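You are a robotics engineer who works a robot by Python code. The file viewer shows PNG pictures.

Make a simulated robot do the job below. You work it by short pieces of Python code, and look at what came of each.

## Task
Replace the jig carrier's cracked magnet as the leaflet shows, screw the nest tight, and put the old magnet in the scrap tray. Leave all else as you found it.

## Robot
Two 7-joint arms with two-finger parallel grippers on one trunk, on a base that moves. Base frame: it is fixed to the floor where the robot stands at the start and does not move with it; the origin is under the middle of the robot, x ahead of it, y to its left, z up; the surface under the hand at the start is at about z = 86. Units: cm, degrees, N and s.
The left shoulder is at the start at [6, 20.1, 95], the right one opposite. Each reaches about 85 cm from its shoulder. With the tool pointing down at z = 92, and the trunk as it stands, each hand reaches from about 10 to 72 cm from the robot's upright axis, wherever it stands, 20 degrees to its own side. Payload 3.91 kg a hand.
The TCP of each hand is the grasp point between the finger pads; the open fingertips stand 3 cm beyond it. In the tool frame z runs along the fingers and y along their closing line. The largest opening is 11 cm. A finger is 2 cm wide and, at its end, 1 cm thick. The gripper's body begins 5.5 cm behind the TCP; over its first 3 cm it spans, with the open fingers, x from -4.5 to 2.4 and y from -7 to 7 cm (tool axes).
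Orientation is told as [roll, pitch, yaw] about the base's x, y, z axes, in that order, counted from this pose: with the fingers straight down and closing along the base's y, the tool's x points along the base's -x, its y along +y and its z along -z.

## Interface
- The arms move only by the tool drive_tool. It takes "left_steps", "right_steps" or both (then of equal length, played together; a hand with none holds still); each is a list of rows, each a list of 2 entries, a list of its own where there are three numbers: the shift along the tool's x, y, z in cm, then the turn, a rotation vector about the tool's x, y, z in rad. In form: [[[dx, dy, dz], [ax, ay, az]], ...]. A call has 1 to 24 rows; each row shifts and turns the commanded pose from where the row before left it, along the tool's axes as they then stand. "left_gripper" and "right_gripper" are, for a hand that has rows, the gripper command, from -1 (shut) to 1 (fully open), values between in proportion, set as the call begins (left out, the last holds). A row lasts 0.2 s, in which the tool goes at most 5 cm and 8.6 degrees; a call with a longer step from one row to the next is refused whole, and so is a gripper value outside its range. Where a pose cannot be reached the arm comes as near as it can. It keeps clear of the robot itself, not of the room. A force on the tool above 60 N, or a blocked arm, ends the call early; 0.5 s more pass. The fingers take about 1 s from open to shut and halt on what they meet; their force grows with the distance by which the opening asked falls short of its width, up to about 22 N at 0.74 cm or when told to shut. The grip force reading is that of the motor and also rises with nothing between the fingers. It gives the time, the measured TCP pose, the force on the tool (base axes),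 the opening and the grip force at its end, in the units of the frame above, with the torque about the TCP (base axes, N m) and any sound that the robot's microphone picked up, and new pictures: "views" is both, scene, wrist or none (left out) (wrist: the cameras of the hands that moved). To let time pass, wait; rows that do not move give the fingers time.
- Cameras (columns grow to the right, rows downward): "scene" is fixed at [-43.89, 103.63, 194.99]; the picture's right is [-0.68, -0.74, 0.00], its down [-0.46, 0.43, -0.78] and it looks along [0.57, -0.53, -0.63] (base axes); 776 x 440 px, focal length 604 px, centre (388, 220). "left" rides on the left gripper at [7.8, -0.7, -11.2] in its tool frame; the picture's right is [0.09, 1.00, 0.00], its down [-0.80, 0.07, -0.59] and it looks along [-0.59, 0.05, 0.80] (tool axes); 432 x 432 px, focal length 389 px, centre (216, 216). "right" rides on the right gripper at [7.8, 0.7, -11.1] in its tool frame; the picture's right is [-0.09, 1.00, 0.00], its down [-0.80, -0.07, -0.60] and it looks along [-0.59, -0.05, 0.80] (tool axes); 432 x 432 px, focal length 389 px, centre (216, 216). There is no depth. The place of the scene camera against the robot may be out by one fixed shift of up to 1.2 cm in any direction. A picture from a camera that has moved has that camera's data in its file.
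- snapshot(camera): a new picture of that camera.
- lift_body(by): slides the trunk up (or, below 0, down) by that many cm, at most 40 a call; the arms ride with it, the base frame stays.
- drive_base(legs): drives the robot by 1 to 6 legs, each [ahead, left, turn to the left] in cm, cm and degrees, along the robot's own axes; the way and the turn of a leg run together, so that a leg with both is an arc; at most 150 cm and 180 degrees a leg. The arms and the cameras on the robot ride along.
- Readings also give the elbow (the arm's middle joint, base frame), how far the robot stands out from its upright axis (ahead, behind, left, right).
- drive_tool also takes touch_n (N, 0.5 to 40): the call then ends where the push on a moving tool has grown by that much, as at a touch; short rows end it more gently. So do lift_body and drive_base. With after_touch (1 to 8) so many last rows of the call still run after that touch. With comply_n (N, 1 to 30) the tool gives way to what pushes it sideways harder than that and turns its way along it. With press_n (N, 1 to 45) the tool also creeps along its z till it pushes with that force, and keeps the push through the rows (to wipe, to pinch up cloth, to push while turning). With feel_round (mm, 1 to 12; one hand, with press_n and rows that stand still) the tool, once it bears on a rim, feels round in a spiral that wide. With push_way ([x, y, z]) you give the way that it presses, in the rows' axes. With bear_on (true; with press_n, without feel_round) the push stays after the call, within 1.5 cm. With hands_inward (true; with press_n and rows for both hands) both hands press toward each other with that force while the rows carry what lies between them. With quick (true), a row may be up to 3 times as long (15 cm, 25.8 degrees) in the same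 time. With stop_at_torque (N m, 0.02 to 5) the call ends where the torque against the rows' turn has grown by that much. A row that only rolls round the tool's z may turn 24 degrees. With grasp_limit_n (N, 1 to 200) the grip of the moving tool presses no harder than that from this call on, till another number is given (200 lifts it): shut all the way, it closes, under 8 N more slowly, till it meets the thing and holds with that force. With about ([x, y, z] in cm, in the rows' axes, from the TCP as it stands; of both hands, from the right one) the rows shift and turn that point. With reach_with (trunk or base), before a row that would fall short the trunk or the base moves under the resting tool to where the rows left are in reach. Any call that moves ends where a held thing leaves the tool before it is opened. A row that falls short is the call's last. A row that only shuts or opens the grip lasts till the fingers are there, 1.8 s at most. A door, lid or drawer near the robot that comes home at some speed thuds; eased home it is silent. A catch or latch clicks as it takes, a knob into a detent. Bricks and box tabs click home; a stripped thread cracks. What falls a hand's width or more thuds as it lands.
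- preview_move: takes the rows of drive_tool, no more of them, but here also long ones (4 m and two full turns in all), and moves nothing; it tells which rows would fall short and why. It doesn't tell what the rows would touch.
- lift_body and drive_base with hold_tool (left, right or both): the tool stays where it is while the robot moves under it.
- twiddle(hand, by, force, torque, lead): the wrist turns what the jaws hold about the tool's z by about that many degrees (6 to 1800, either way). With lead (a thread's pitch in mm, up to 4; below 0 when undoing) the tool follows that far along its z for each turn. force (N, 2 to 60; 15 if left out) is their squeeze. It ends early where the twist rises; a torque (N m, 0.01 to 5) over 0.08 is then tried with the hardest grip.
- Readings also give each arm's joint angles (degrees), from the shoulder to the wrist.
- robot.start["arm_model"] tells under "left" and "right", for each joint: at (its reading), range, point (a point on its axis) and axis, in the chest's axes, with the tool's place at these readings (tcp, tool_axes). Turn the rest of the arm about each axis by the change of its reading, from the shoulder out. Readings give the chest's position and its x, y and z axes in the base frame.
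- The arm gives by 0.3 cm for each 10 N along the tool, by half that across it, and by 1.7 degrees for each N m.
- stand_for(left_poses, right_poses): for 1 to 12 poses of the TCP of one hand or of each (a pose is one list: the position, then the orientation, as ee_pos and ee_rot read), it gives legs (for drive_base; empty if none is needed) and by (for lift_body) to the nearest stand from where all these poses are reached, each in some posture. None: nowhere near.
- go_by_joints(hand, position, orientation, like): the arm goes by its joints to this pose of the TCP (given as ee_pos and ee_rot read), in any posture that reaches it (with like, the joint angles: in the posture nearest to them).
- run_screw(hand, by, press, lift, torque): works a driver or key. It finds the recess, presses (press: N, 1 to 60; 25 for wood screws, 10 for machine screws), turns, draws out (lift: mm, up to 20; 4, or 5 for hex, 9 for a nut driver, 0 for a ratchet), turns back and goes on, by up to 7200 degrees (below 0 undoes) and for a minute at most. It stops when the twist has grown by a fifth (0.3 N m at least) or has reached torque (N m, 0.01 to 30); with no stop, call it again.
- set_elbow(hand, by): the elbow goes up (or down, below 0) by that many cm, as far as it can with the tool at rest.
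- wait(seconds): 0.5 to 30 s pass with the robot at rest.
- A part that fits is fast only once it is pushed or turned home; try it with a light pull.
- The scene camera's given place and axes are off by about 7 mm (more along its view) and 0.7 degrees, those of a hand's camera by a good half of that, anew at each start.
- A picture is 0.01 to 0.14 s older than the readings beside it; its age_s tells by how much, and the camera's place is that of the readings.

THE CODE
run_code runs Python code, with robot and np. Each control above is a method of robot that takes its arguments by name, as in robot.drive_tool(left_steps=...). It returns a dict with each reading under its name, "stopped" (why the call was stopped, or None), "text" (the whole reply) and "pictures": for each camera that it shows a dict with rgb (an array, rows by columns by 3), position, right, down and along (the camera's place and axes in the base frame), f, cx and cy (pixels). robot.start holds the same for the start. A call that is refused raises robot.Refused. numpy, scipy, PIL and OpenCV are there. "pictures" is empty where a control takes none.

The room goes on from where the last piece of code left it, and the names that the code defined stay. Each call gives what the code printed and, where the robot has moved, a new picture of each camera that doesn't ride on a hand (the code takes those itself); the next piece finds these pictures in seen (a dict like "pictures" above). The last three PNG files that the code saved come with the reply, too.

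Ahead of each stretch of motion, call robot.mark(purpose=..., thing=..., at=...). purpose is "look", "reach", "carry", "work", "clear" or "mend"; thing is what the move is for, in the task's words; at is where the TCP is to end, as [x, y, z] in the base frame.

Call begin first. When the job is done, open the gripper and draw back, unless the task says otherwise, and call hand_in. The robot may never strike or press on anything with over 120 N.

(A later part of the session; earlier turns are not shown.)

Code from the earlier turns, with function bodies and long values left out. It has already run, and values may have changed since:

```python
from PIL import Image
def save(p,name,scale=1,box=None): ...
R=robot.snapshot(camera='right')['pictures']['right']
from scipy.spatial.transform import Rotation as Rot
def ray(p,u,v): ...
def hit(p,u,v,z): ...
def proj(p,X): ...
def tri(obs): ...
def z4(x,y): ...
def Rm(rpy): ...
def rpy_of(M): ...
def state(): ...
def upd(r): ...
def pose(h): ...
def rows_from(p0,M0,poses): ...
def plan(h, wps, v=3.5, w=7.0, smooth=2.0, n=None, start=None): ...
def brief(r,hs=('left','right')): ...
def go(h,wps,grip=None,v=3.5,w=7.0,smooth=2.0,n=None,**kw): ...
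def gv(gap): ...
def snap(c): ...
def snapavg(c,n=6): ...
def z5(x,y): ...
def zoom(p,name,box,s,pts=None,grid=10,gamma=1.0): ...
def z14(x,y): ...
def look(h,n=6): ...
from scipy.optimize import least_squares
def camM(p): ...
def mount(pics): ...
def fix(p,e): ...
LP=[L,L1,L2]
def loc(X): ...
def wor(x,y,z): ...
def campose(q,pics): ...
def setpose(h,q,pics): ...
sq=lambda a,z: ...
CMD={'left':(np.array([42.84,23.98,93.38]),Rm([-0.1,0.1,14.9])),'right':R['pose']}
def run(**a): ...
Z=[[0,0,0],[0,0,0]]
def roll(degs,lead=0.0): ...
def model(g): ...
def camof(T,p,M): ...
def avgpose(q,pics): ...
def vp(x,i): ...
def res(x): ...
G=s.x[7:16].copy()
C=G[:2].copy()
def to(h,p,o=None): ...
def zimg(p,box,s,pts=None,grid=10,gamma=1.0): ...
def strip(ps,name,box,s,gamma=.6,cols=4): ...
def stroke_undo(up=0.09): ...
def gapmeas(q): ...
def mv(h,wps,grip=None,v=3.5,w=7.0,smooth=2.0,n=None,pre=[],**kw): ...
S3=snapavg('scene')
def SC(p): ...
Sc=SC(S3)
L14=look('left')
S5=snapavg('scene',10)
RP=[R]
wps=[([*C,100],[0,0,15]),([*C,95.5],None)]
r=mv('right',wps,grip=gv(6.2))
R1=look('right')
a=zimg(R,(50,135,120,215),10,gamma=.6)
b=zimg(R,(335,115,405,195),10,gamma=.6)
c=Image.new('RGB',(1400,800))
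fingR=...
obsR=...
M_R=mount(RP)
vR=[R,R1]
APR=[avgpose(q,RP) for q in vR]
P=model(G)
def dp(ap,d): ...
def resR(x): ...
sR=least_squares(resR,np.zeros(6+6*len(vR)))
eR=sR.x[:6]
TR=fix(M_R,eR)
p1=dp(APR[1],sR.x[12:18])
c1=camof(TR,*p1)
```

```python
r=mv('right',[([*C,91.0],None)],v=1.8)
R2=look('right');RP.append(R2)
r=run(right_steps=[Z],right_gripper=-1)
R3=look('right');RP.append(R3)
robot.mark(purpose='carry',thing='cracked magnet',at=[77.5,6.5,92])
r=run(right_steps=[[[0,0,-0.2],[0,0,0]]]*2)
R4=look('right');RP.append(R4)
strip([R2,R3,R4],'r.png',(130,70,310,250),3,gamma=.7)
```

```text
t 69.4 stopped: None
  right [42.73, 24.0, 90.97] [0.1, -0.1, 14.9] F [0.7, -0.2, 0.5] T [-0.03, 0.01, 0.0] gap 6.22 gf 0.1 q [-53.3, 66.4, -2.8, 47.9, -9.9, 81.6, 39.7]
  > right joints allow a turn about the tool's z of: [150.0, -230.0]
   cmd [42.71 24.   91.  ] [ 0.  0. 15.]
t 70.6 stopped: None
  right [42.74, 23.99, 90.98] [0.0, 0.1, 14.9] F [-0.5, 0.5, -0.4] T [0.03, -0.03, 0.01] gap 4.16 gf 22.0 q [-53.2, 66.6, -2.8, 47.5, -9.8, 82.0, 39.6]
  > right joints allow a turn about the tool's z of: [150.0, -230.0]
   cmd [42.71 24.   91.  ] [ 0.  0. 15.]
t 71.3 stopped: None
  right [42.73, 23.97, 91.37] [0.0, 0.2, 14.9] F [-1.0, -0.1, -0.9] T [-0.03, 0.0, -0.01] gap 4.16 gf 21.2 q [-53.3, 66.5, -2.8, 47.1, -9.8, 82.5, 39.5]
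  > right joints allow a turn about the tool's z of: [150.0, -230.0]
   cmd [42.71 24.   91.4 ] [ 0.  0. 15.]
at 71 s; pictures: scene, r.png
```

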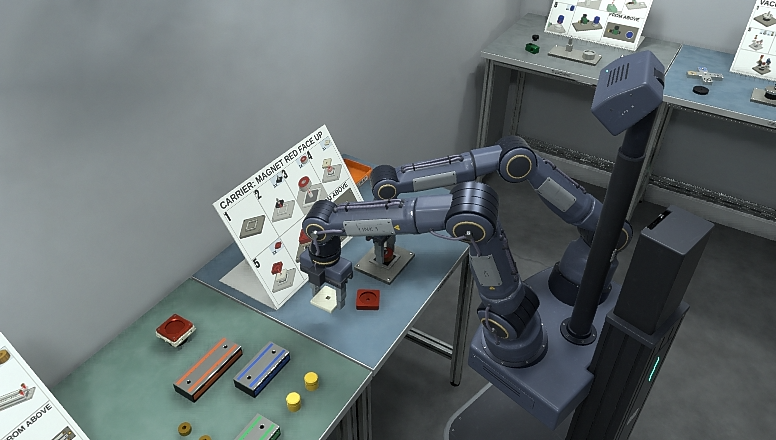

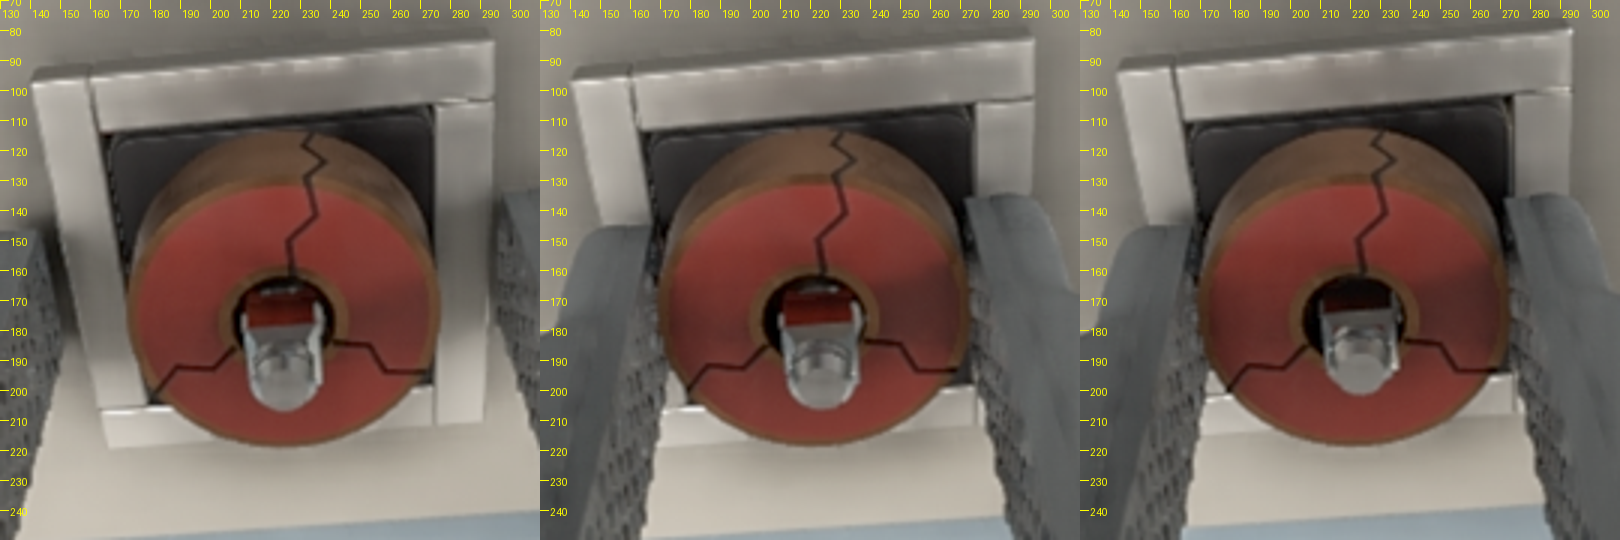

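```python
def pv(h,poses):
    return robot.preview_move(**{h+'_steps':rows_from(*CMD[h],[(np.array(p,float),Rm(o)) for p,o in poses])})['text']
base=[([*C,96],[0,0,15]),([54,3.5,99],[0,-20,16]),([68,4,100],[0,-40,17])]
print(pv('right',base+[([76.5,6.5,90.3],[0,-40,17])]))
for t in (0,-6,-10): print(t,pv('right',base+[([65.4,1.6,94],[0,t,17]),([65.4,1.6,89.3],[0,t,17])]))
r=mv('right',[([*C,95],None)],v=1.3)
if not r['stopped'] and r['right_force'][2]>-2.5:
    r=mv('right',[([*C,97.5],None)]+base[1:],v=3.8,smooth=2.5)
R5=look('right');RP.append(R5)
zoom(R5,'r.png',(0,0,432,290),3,grid=20)
zoom(snapavg('scene'),'s.png',(300,90,520,300),4)
```

```text
every row is in reach
0 right hand would fall short: row 4 (row 4: joint 4 at its end (1 is at the shoulder); short by 0.5 cm and 4.0 degrees; another posture of the arm reaches the last pose; with reach_with the robot looks for a place from which the rows are in reach)
-6 every row is in reach
-10 every row is in reach
t 72.4 stopped: None
  right [42.66, 24.09, 95.06] [-0.1, 0.2, 15.0] F [-1.0, 0.0, -0.5] T [0.0, 0.01, 0.02] gap 4.16 gf 21.9 q [-53.9, 66.1, -2.7, 41.3, -9.6, 88.8, 39.1]
  > right joints allow a turn about the tool's z of: [140.0, -220.0]
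   cmd [42.71 24.   95.  ] [ 0.  0. 15.]
t 75.4 stopped: None
  right [68.05, 3.91, 100.17] [0.0, -39.8, 17.1] F [-0.6, -0.3, -1.0] T [0.0, 0.04, 0.01] gap 4.16 gf 21.1 q [-32.0, 50.1, -8.6, 56.6, -21.7, 43.8, 16.1]
  > right joints allow a turn about the tool's z of: [180.0, -200.0]
   cmd [ 68.   4. 100.] [ -0. -40.  17.]
at 75 s; pictures: scene, r.png, s.png
```

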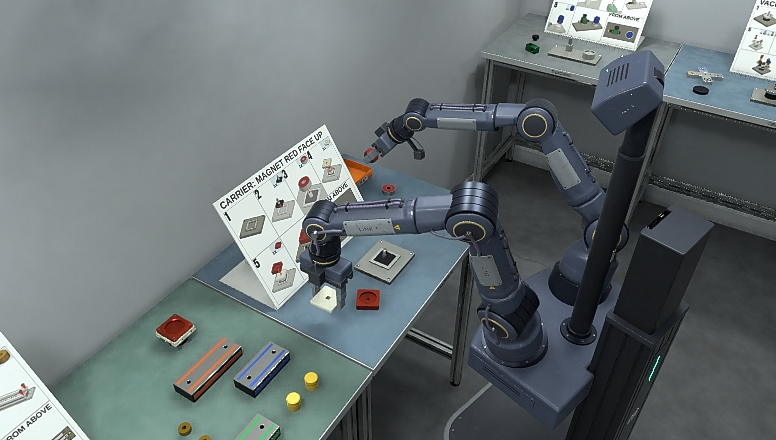

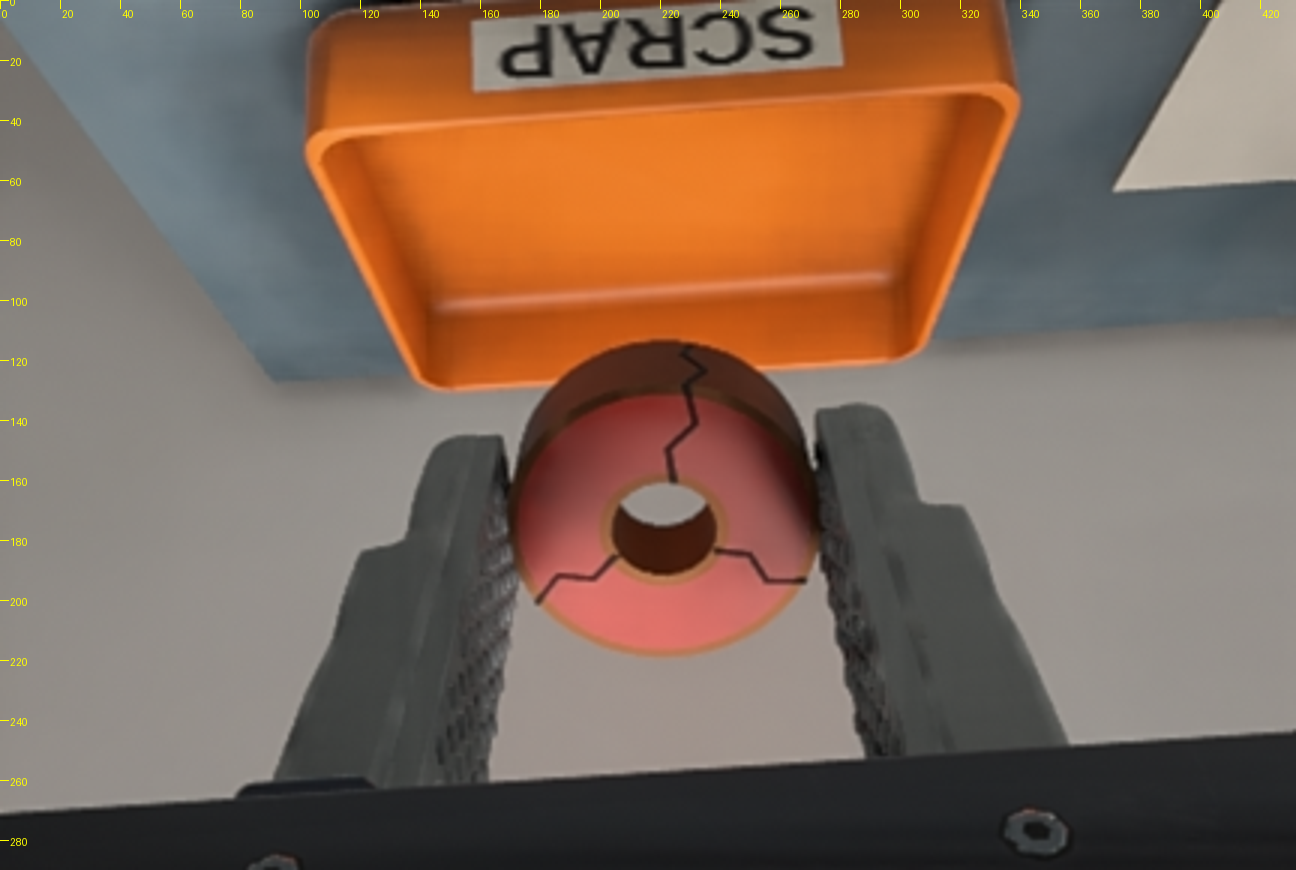

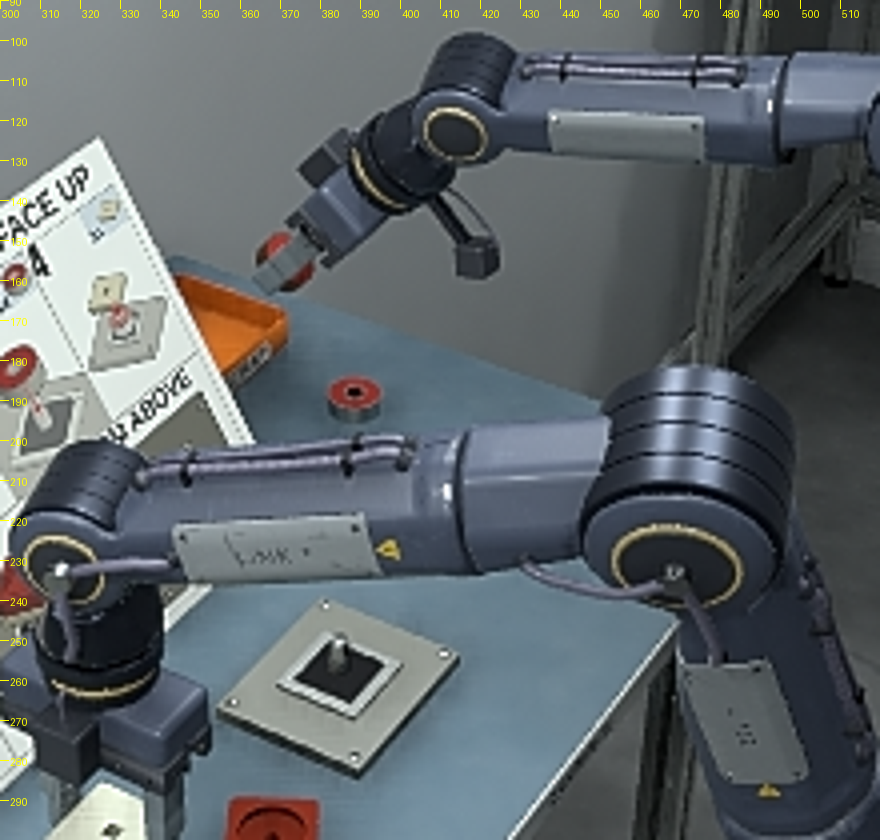

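```python
c5=camof(TR,*avgpose(R5,RP))
print('bottom front',hit(c5,125,2.5,85.9),'bench corner',hit(c5,91,127,85.9))
for z in (88.5,88.9,89.3,89.7): print(z,[hit(c5,*q,z)[:2] for q in [(100,44),(343,27),(305,118),(141,131)]], hit(c5,120,42.5,z)[:2]@[.966,.26],hit(c5,125,2.5,85.9)[:2]@[.966,.26])
print('floor back',hit(c5,142,102,86.2),hit(c5,298,91,86.2))
```

```text
bottom front [75.03  0.68 85.9 ] bench corner [91.37 -2.38 85.9 ]
88.5 [array([75.58, -0.74]), array([71.92, 12.87]), array([82.42, 15.58]), array([86.43,  2.12])] 72.80902857765528 72.6519155694852
88.9 [array([75.05, -0.71]), array([71.49, 12.55]), array([81.71, 15.19]), array([85.62,  2.08])] 72.30937900488865 72.6519155694852
89.3 [array([74.53, -0.67]), array([71.06, 12.23]), array([81.01, 14.8 ]), array([84.81,  2.04])] 71.80972943212203 72.6519155694852
89.7 [array([74.  , -0.64]), array([70.63, 11.91]), array([80.31, 14.41]), array([84.01,  2.  ])] 71.31007985935538 72.6519155694852
floor back [85.59  2.19 86.2 ] [82.07 15.04 86.2 ]
at 75 s; pictures: none, as the robot has not moved
```

```python
robot.mark(purpose='carry',thing='cracked magnet',at=[76.6,6.7,90.3])
r=mv('right',[([76.4,6.65,95],None),([76.6,6.7,90.45],None)],v=2.6,smooth=2)
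R6=look('right');RP.append(R6)
zoom(R6,'r0.png',(0,0,432,290),2,grid=20)
if not r['stopped']:
    robot.mark(purpose='clear',thing='cracked magnet',at=[74.5,6,96])
    r=run(right_steps=[Z],right_gripper=gv(6.4))
    R7=look('right');RP.append(R7)
    zoom(R7,'r.png',(0,0,432,290),2,grid=20)
```

```text
t 77.2 stopped: None
  right [76.55, 6.39, 90.47] [0.0, -39.7, 17.1] F [-0.6, -0.3, -1.5] T [-0.02, -0.02, 0.03] gap 4.16 gf 22.4 q [-25.0, 74.0, -6.0, 28.0, -19.3, 46.7, 10.4]
  > right joints allow a turn about the tool's z of: [170.0, -190.0]
   cmd [76.6   6.7  90.45] [ -0. -40.  17.]
t 77.9 stopped: None
  right [76.44, 6.64, 90.45] [0.0, -39.7, 17.1] F [-0.1, -0.2, -0.3] T [0.01, 0.0, 0.01] gap 6.48 gf 0.0 q [-25.0, 74.2, -6.0, 27.7, -19.3, 47.0, 10.4]
  > right joints allow a turn about the tool's z of: [170.0, -190.0]
   cmd [76.6   6.7  90.45] [ -0. -40.  17.]
at 78 s; pictures: scene, r0.png, r.png
```

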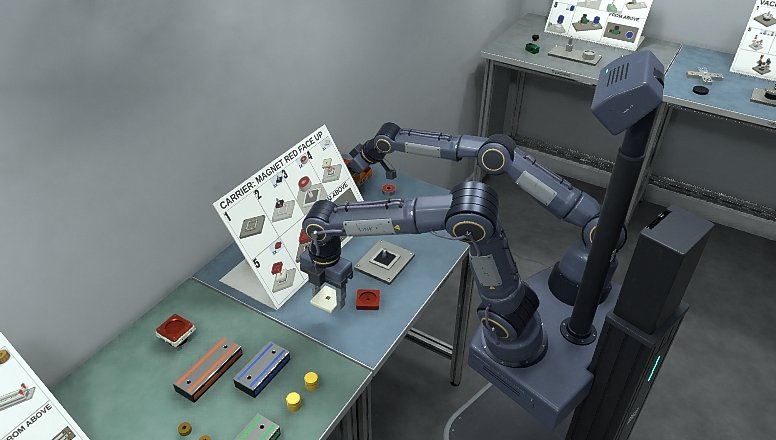

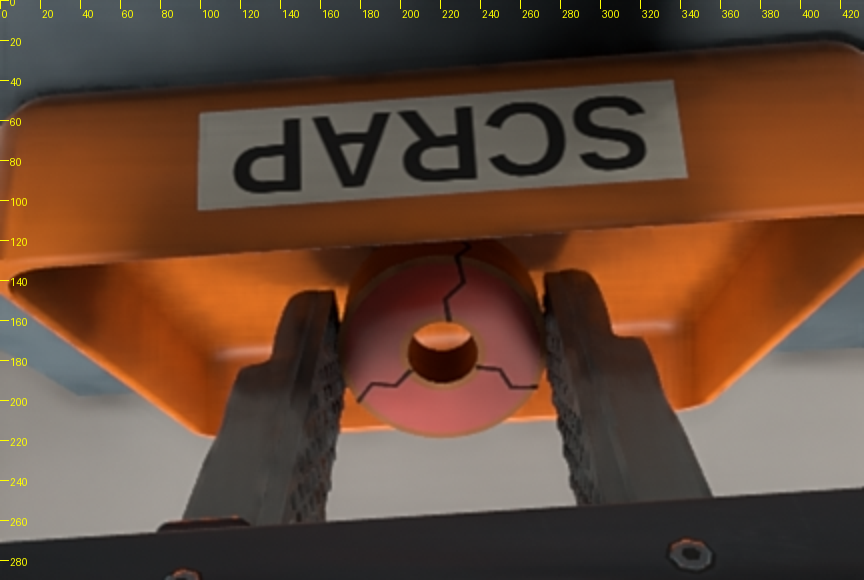

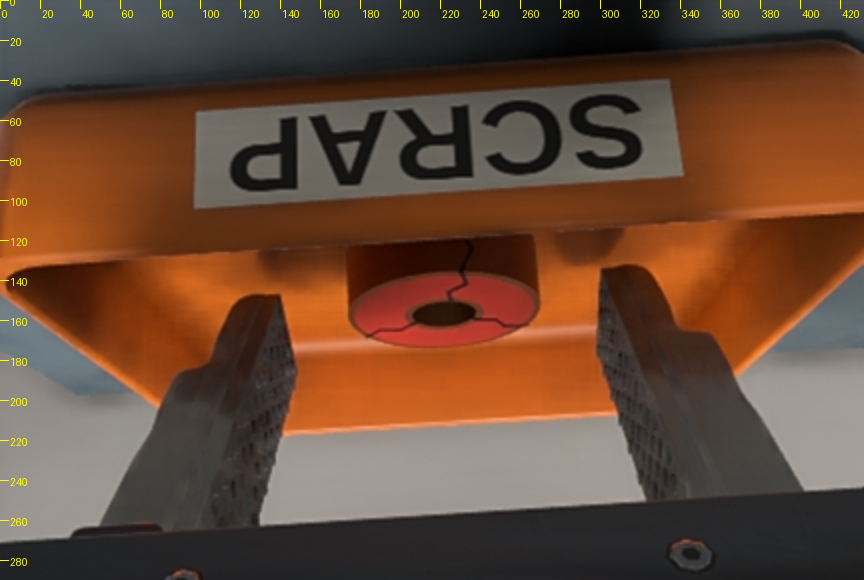

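```python
wps=[([74,6,95.5],[0,-37,17]),([64.6,1.55,94.5],[0,-8,17]),([64.6,1.55,93],None)]
t=robot.preview_move(right_steps=plan('right',wps,v=3,start=CMD['right']))['text'];print(t)
if 'every row' in t:
    robot.mark(purpose='reach',thing='new magnet',at=[64.9,1.65,89.3])
    r=mv('right',wps,v=3,smooth=1.5)
    R8=look('right');RP.append(R8)
    zoom(R8,'r.png',(0,0,432,290),3,grid=20)
    zoom(R8,'r1.png',(160,50,280,190),7)
```

```text
every row is in reach
t 80.1 stopped: None
  right [64.75, 1.41, 92.87] [0.3, -8.1, 17.0] F [1.0, 1.0, -0.1] T [0.04, 0.0, -0.02] gap 6.48 gf 0.3 q [-25.9, 64.1, -4.4, 34.2, -15.2, 81.9, 7.8]
  > right joints allow a turn about the tool's z of: [170.0, -190.0]
   cmd [64.6   1.55 93.  ] [-0. -8. 17.]
at 80 s; pictures: scene, r.png, r1.png
```

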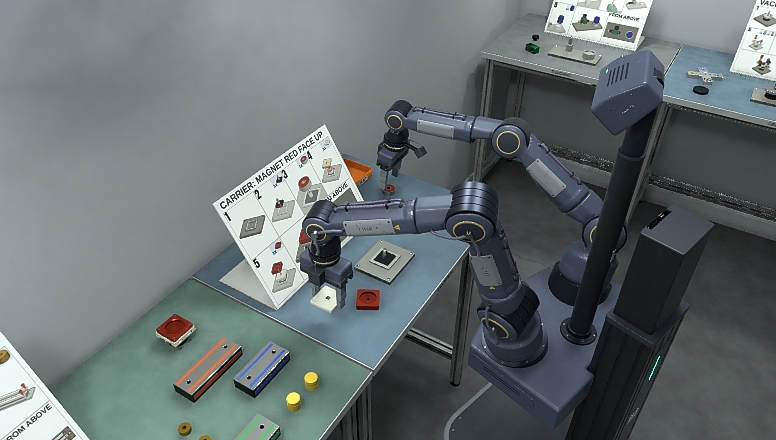

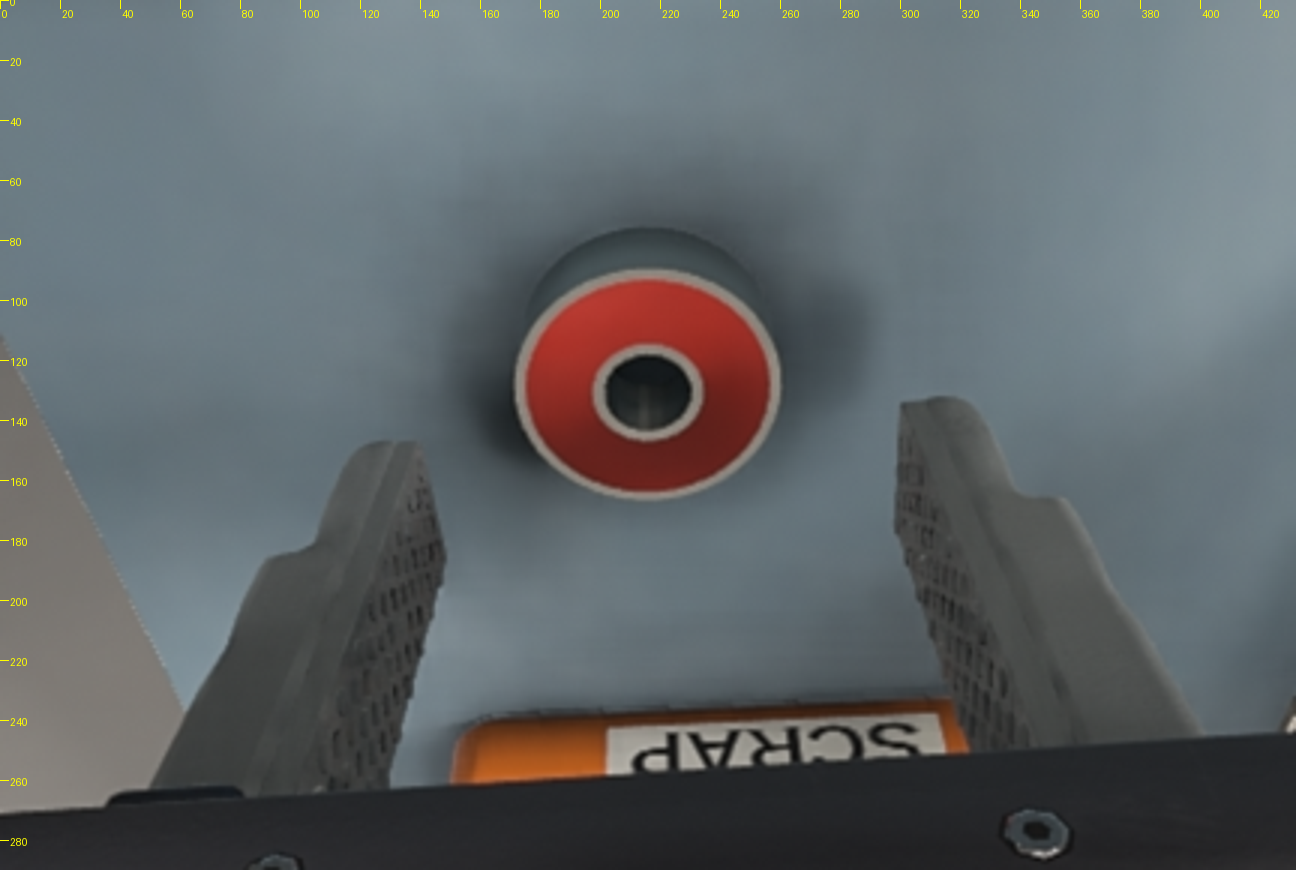

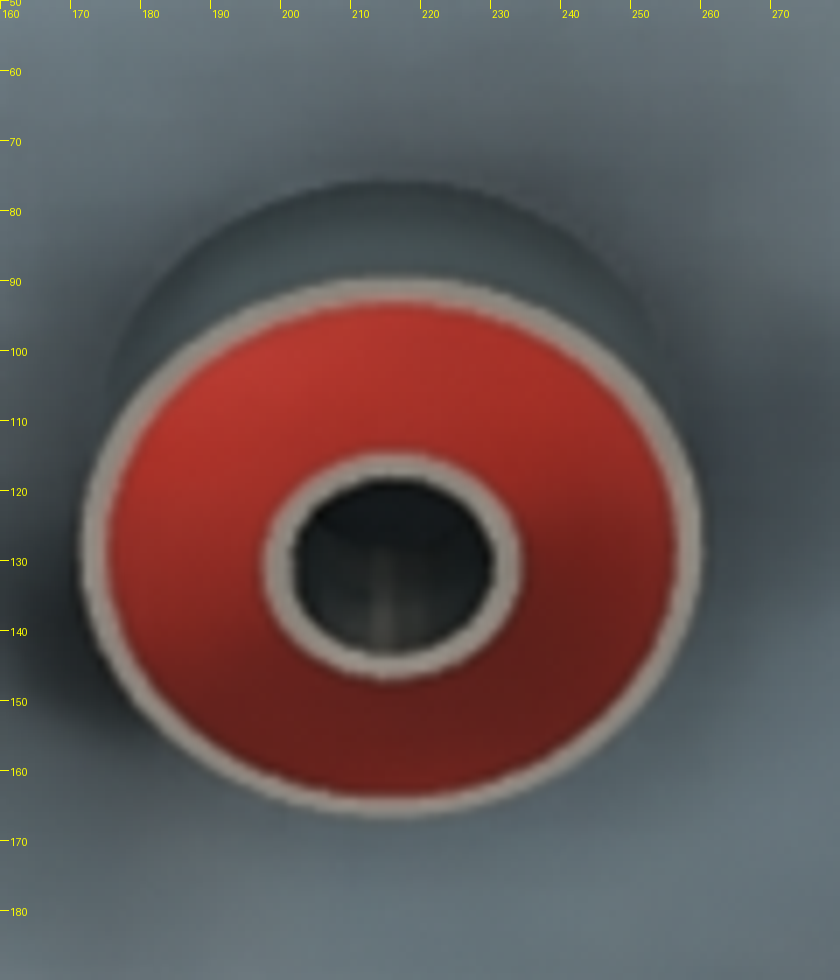

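```python
from scipy.ndimage import map_coordinates
def ring_edges(q,c,r0,r1,chan,sign,angs=None):
    a=q['rgb'].astype(float);img=chan(a);out=[]
    for t in (np.radians(np.arange(0,360,6)) if angs is None else np.radians(angs)):
        rr=np.arange(r0,r1,0.25);x=c[0]+rr*np.cos(t);y=c[1]+rr*np.sin(t)*c[2]
        v=map_coordinates(img,[y-.5,x-.5],order=3);g=sign*np.gradient(v);i=np.argmax(g);out.append((x[i],y[i]))
    return np.array(out)
def circ(cam,pts,z):
    X=np.array([hit(cam,u,v,z)[:2] for u,v in pts])
    s_=least_squares(lambda p:np.linalg.norm(X-p[:2],axis=1)-p[2],np.r_[X.mean(0),1],loss='soft_l1',f_scale=.02)
    return s_.x,np.std(s_.fun)
redness=lambda a:a[...,0]-a[...,1]
c8=camof(TR,*avgpose(R8,RP));print(avgpose(R8,RP)[0],rpy_of(avgpose(R8,RP)[1]))
eo=ring_edges(R8,(216,128,.87),42.5,48,lambda a:a[...,0],-1);er=ring_edges(R8,(216,128,.87),36,44,redness,-1);ei=ring_edges(R8,(216,130.5,.87),11,17,lambda a:a[...,0],1)
for z in (87.3,87.5,87.7): print(z,circ(c8,eo,z),circ(c8,er,z),circ(c8,ei,z))
print([(z,hit(c8,216,75.7,z)) for z in (85.7,85.9)],hit(c8,216,89.3,87.5))
```

```text
[64.7   1.43 92.85] [ 0.34 -8.04 16.97]
87.3 (array([65.28,  1.44,  2.08]), np.float64(0.0069813829159587875)) (array([65.28,  1.44,  1.9 ]), np.float64(0.006706755062836441)) (array([65.29,  1.45,  0.68]), np.float64(0.008060600733828338))
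87.5 (array([65.16,  1.41,  2.05]), np.float64(0.006893073264643247)) (array([65.16,  1.41,  1.88]), np.float64(0.006621899530280231)) (array([65.17,  1.42,  0.68]), np.float64(0.007958565413673164))
87.7 (array([65.04,  1.38,  2.02]), np.float64(0.006804766006196458)) (array([65.04,  1.38,  1.86]), np.float64(0.006537047069496048)) (array([65.04,  1.39,  0.67]), np.float64(0.007856534515432589))
[(85.7, array([63.36,  1.06, 85.7 ])), (85.9, array([63.27,  1.04, 85.9 ]))] [63.15  0.98 87.5 ]
at 80 s; pictures: none, as the robot has not moved
```

```python
p=CMD['right'][0]+[0.26,-0.08,-3.72]
r=mv('right',[(p,None)],v=1.6)
if not r['stopped']:
    R9=look('right');RP.append(R9)
    r=run(right_steps=[Z],right_gripper=-1)
    R10=look('right');RP.append(R10)
    strip([R9,R10],'r.png',(130,90,310,250),4,gamma=.7)
```

```text
t 81.3 stopped: None
  right [64.7, 1.19, 89.32] [0.3, -8.1, 17.0] F [-0.4, -0.4, 0.0] T [-0.01, 0.0, 0.02] gap 6.48 gf 0.0 q [-25.0, 64.9, -4.6, 39.2, -15.4, 76.1, 8.4]
  > right joints allow a turn about the tool's z of: [170.0, -190.0]
   cmd [64.86  1.47 89.28] [-0. -8. 17.]
t 82.5 stopped: None
  right [64.75, 1.36, 89.34] [0.3, -8.0, 17.0] F [-0.5, 0.2, 2.2] T [0.01, 0.02, 0.01] gap 4.08 gf 21.8 q [-25.0, 65.1, -4.6, 38.7, -15.3, 76.6, 8.3]
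  > right joints allow a turn about the tool's z of: [170.0, -190.0]
   cmd [64.86  1.47 89.28] [-0. -8. 17.]
at 83 s; pictures: scene, r.png
```

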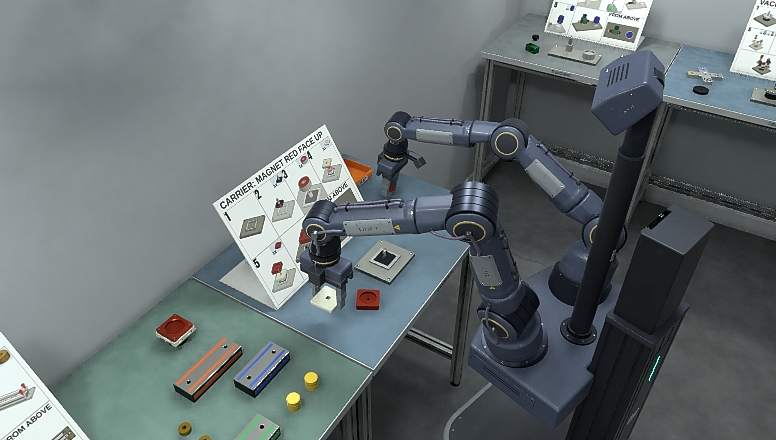

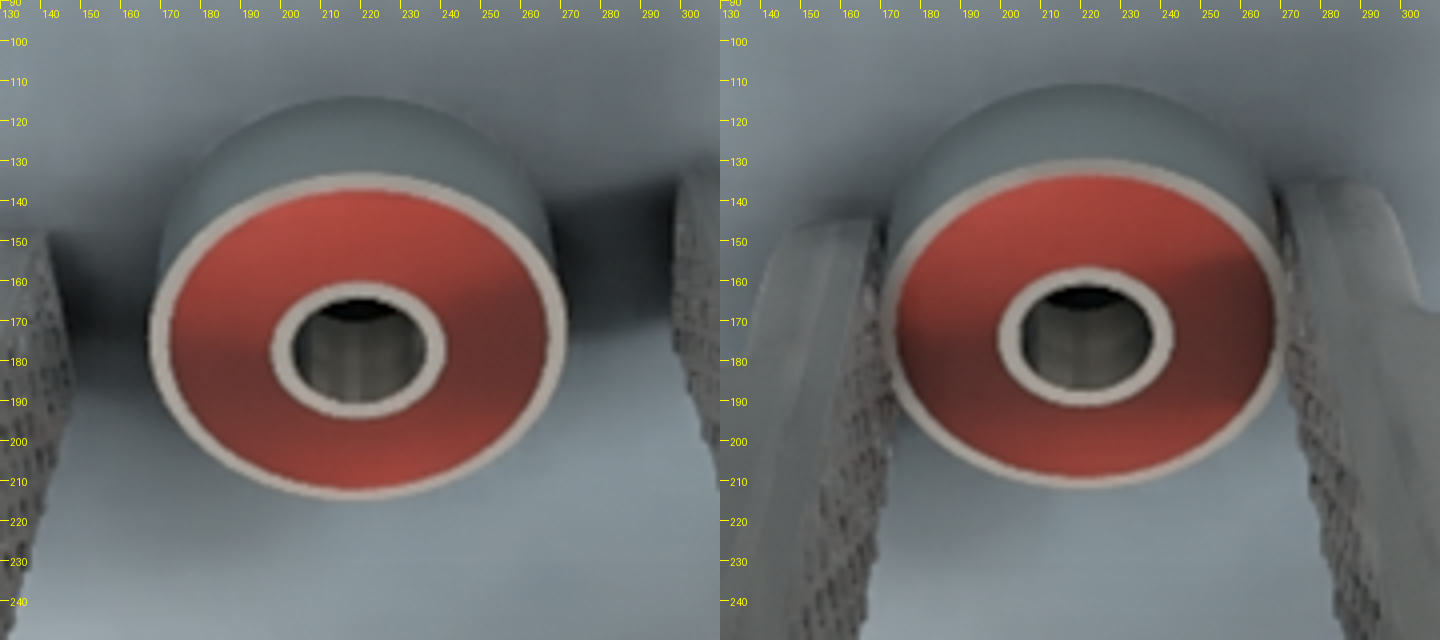

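```python
def mag_in_tool(q,M,rred=1.89):
    cam=camof(TR,np.zeros(3),M)
    er=ring_edges(q,(221.3,171.5,.8),42,53,redness,-1)
    best=None
    for z in np.arange(-2.4,-1.3,0.02):
        c,sd=circ(cam,er,z)
        if best is None or abs(c[2]-rred)<best[0]: best=(abs(c[2]-rred),np.r_[c[:2],z],sd)
    return best[1],best[2]
M10=avgpose(R10,RP)[1]
print(mag_in_tool(R10,M10),rpy_of(M10))
def regist(T,q,ap,obs,sp=0.1,sa=0.12):
    P=model(G)
    def f(d):
        c=camof(T,*dp(ap,d));return np.r_[np.concatenate([(proj(c,P[n])-[u,v])/0.4 for n,u,v in obs]),d[:3]/sp,d[3:]/sa]
    s_=least_squares(f,np.zeros(6));pp=dp(ap,s_.x);print('  reg',pp[0],rpy_of(pp[1]),'res',np.abs(s_.fun[:-6]).max()*.4);return pp
mt=M10.T@mag_in_tool(R10,M10)[0];print('top centre in tool',mt)
Mq=Rm([0.15,-8,15]);tgt=np.r_[[42.71,24.0]-(Mq@mt)[:2],94.9];print(tgt)
robot.mark(purpose='carry',thing='new magnet',at=[round(float(tgt[0]),1),round(float(tgt[1]),1),91.1])
p=CMD['right'][0]
r=mv('right',[(p+[-0.6,0,5],None),(tgt+[0,0,2.8],Mq),(tgt,None)],v=3.6,smooth=2)
R11=look('right');RP.append(R11)
zoom(R11,'r.png',(50,0,380,250),4,gamma=.7)
zoom(R4,'r4.png',(130,70,310,220),7,gamma=.7)
```

```text
(array([ 0.31,  0.1 , -1.96]), np.float64(0.02869196865861287)) [ 0.23 -7.95 16.96]
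top centre in tool [-0.05  0.    1.99]
[42.4  23.91 94.9 ]
t 85.3 stopped: None
  right [42.35, 23.84, 94.82] [0.0, -7.8, 15.2] F [-0.4, -0.6, -1.1] T [0.0, 0.0, 0.01] gap 4.08 gf 21.8 q [-56.2, 60.5, -3.5, 52.9, -13.7, 77.1, 41.9]
  > right joints allow a turn about the tool's z of: [150.0, -230.0]
   cmd [42.4  23.91 94.9 ] [ 0.15 -8.   15.  ]
at 85 s; pictures: scene, r.png, r4.png
```

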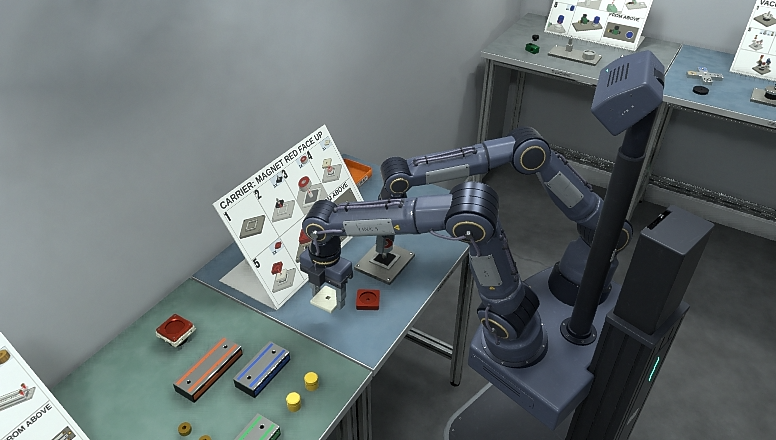

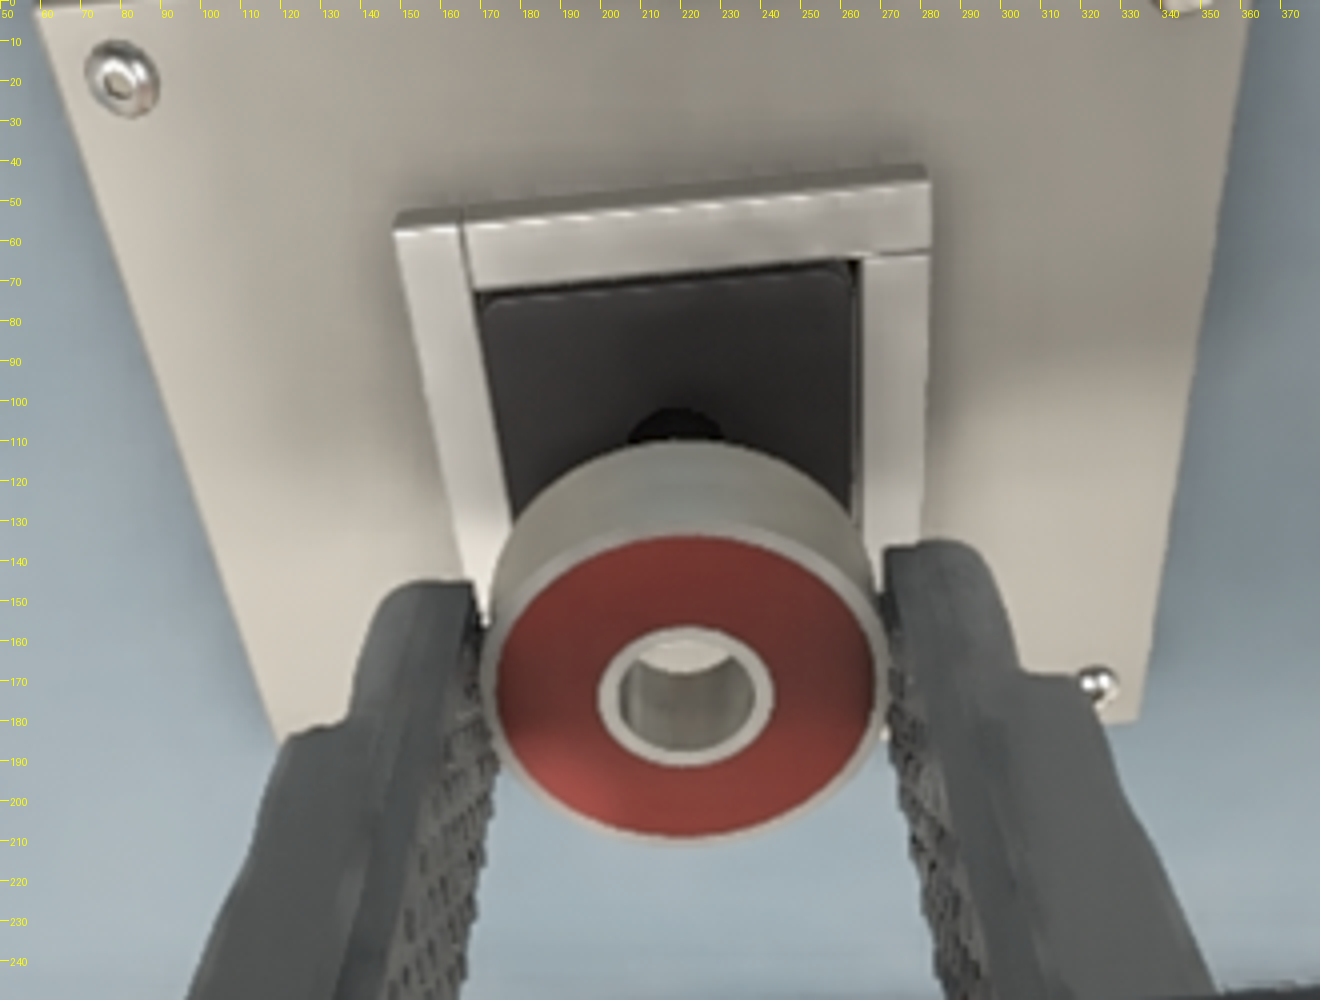

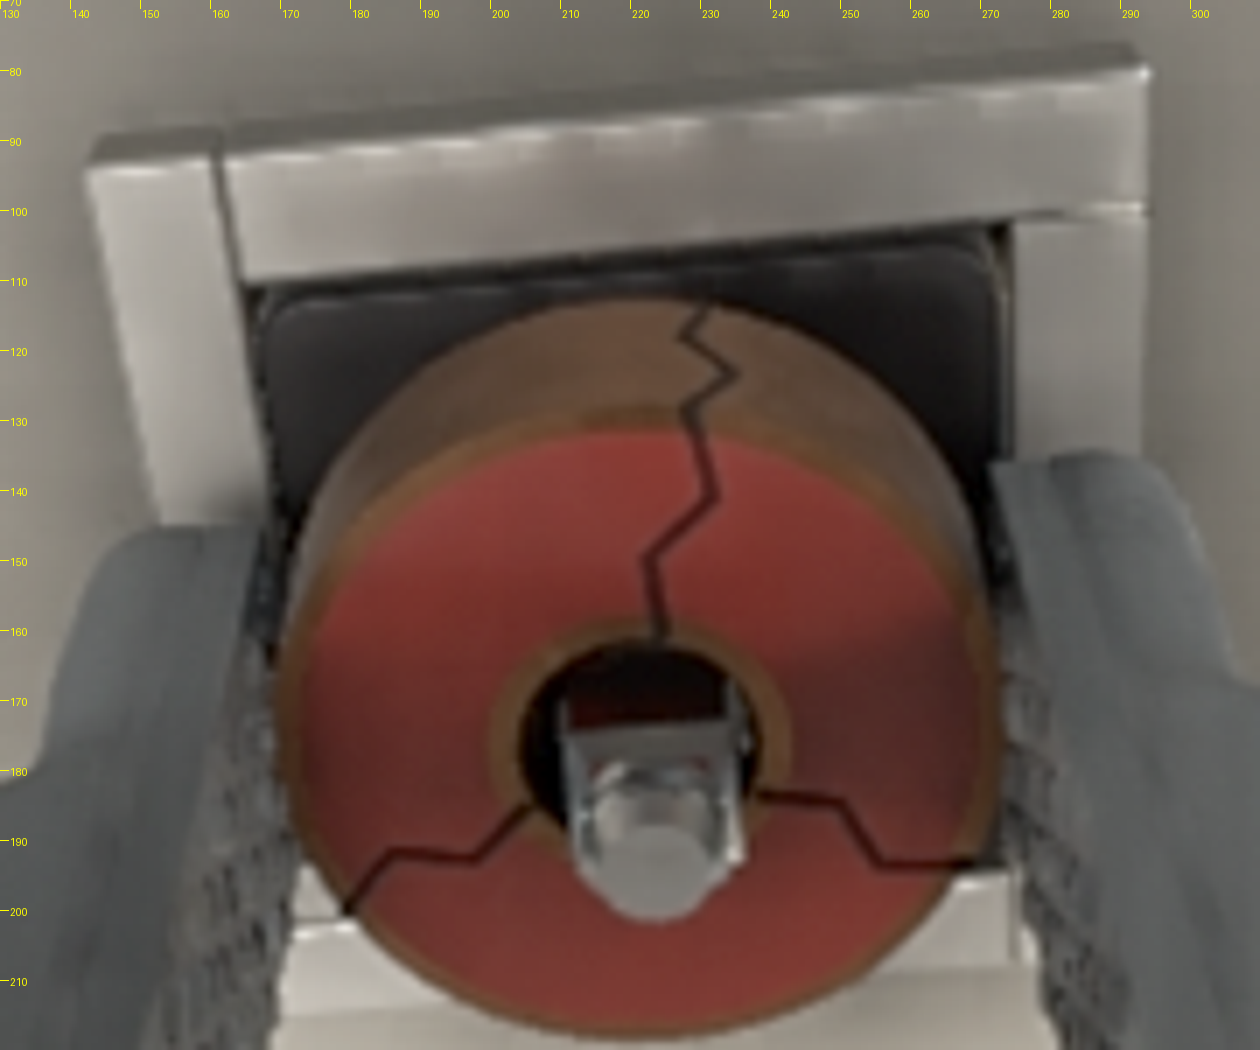

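```python
p11=regist(TR,R11,avgpose(R11,RP),[('nR',80.3,19.7),('wR',148.2,57.4),('wL',283,45),('fL',324.2,171.3)])
c11=camof(TR,*p11)
m,sd=mag_in_tool(R11,p11[1]);print('magnet top centre',loc(p11[0]+m),sd)
for z in (-1.8,-1.96): print('hole centre',z,loc(hit(c11,221.6,174.3,p11[0][2]+z)))
print('collar near edge',loc(hit(c11,219,101.8,87.65)),'body edges',[loc(hit(c11,*q,87.65))[:2] for q in [(178,74.3),(255,67),(172.7,90),(263,90)]])
p4=regist(TR,R4,avgpose(R4,RP),[('wR',142.2,94.2),('wL',294.2,79.8)])
print('stud in R4',loc(hit(camof(TR,*p4),223.7,194.7,90.86)),'old magnet',loc(hit(camof(TR,*p4),221.3,176.7,89.65)))
```

```text
reg [42.31 23.81 94.69] [ 0.12 -7.69 15.01] res 0.5795966750851562
magnet top centre [-0.07 -0.08 92.67] 0.01256573994836869
hole centre -1.8 [-0.27 -0.06 92.89]
hole centre -1.96 [-0.15 -0.07 92.73]
collar near edge [-0.61 -0.03 87.65] body edges [array([-2.15, -1.79]), array([-2.16,  1.74]), array([-1.42, -2.16]), array([-1.02,  2.1 ])]
  reg [42.6  23.87 91.39] [-0.03  0.2  14.84] res 0.23447711219147038
stud in R4 [-0.09 -0.04 90.86] old magnet [-0.15 -0.11 89.65]
at 85 s; pictures: none, as the robot has not moved
```

```python
p=CMD['right'][0]+(wor(.06,.06,0)-wor(0,0,0))
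rows=rows_from(*CMD['right'],[(np.r_[p[:2],z],CMD['right'][1]) for z in np.linspace(94.55,91.0,12)])
r=run(right_steps=rows,touch_n=4)
R12=look('right');RP.append(R12)
zoom(R12,'r.png',(130,70,310,230),6,gamma=.7)
```

```text
t 88.5 stopped: stopped in row 12 (right hand): the force on the tool changed by as much as was asked; the commanded pose now lies on the row's line, as far along as the tool got
  right [42.57, 23.9, 91.27] [0.0, -7.8, 15.2] F [-0.5, -0.1, -0.9] T [0.0, 0.04, 0.0] gap 4.08 gf 22.0 q [-55.7, 61.8, -3.8, 56.9, -13.9, 71.8, 42.6]
  > right joints allow a turn about the tool's z of: [150.0, -230.0]
  > stopped in row 12 (right hand): the force on the tool changed by as much as was asked; the commanded pose now lies on the row's line, as far along as the tool got
   cmd [42.57 23.9  91.27] [ 0.  -7.8 15.2]
at 89 s; pictures: scene, r.png
```

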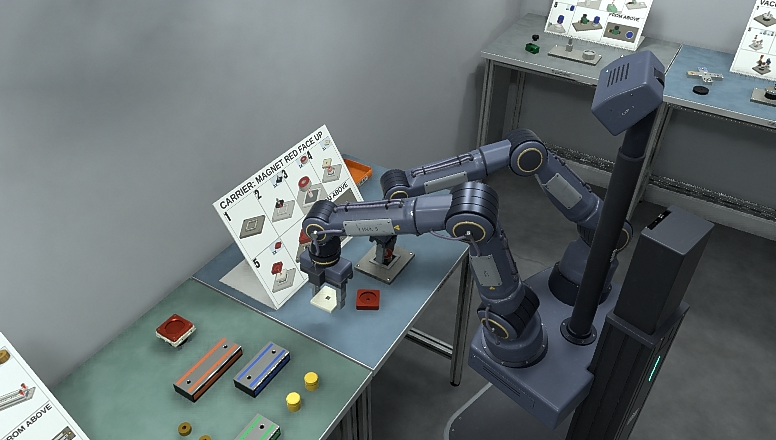

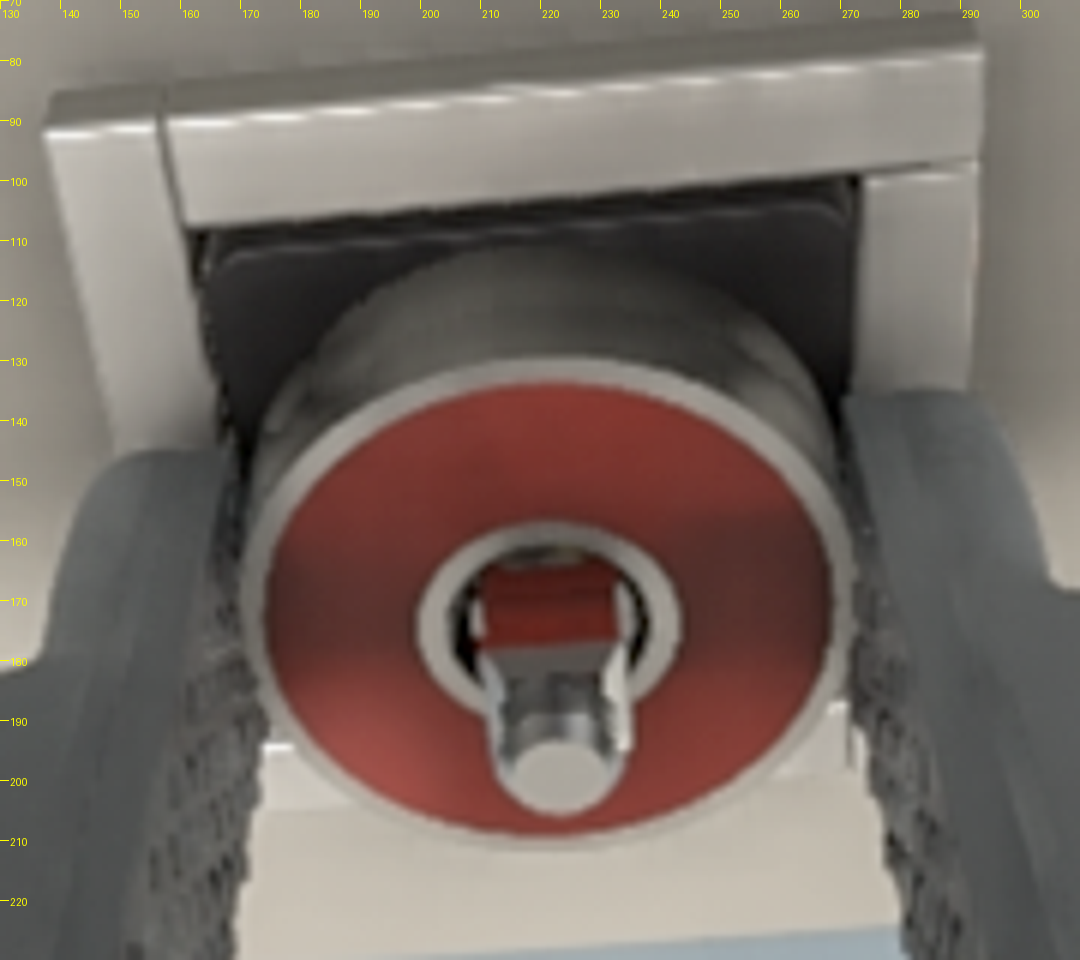

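```python
robot.mark(purpose='clear',thing='new magnet',at=[36,0,102])
r=run(right_steps=[Z],right_gripper=gv(6.4))
R13=look('right');RP.append(R13)
p=CMD['right'][0]
r=mv('right',[(p+[0,0,7.5],None),([36,0,102],[0,0,10])],v=4,smooth=2)
zoom(R13,'r.png',(130,70,310,230),5,gamma=.7)
S6=snapavg('scene');zoom(S6,'s.png',(350,225,420,290),10)
robot.mark(purpose='carry',thing='cream plate of the carrier',at=[42.7,24.0,92.2])
r=mv('left',[([42.71,23.93,97],[0,0,104.9]),([42.71,23.93,94.3],None)],v=3.5,smooth=1.5)
L15=look('left');LP.append(L15)
zoom(L15,'l.png',(60,30,380,270),4,gamma=.9)
```

```text
t 89.3 stopped: None
  right [42.53, 23.85, 91.28] [0.1, -7.6, 15.3] F [0.4, 0.6, -0.8] T [0.0, -0.01, 0.0] gap 6.44 gf 0.2 q [-55.7, 61.7, -3.8, 57.0, -13.9, 71.9, 42.6]
  > right joints allow a turn about the tool's z of: [150.0, -230.0]
   cmd [42.57 23.9  91.27] [ 0.  -7.8 15.2]
t 91.7 stopped: None
  right [35.64, -0.09, 101.82] [0.2, -0.1, 10.0] F [-0.2, -0.2, 0.2] T [0.01, -0.01, -0.01] gap 6.44 gf 0.1 q [-48.2, 21.1, -6.2, 92.7, -12.5, 80.0, 35.9]
  > right joints allow a turn about the tool's z of: [170.0, -220.0]
   cmd [ 36.  -0. 102.] [ 0.  0. 10.]
t 94.5 stopped: None
  left [42.7, 23.91, 94.27] [-0.2, 0.0, 105.1] F [-0.3, -0.1, -0.9] T [0.0, 0.01, 0.01] gap 5.77 gf 21.8 q [-13.9, 14.0, -10.4, 100.3, -19.0, 68.1, 116.4]
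  > left joints allow a turn about the tool's z of: [300.0, -60.0]
   cmd [42.71 23.93 94.3 ] [  0.    0.  104.9]
at 95 s; pictures: scene, r.png, s.png, l.png
```

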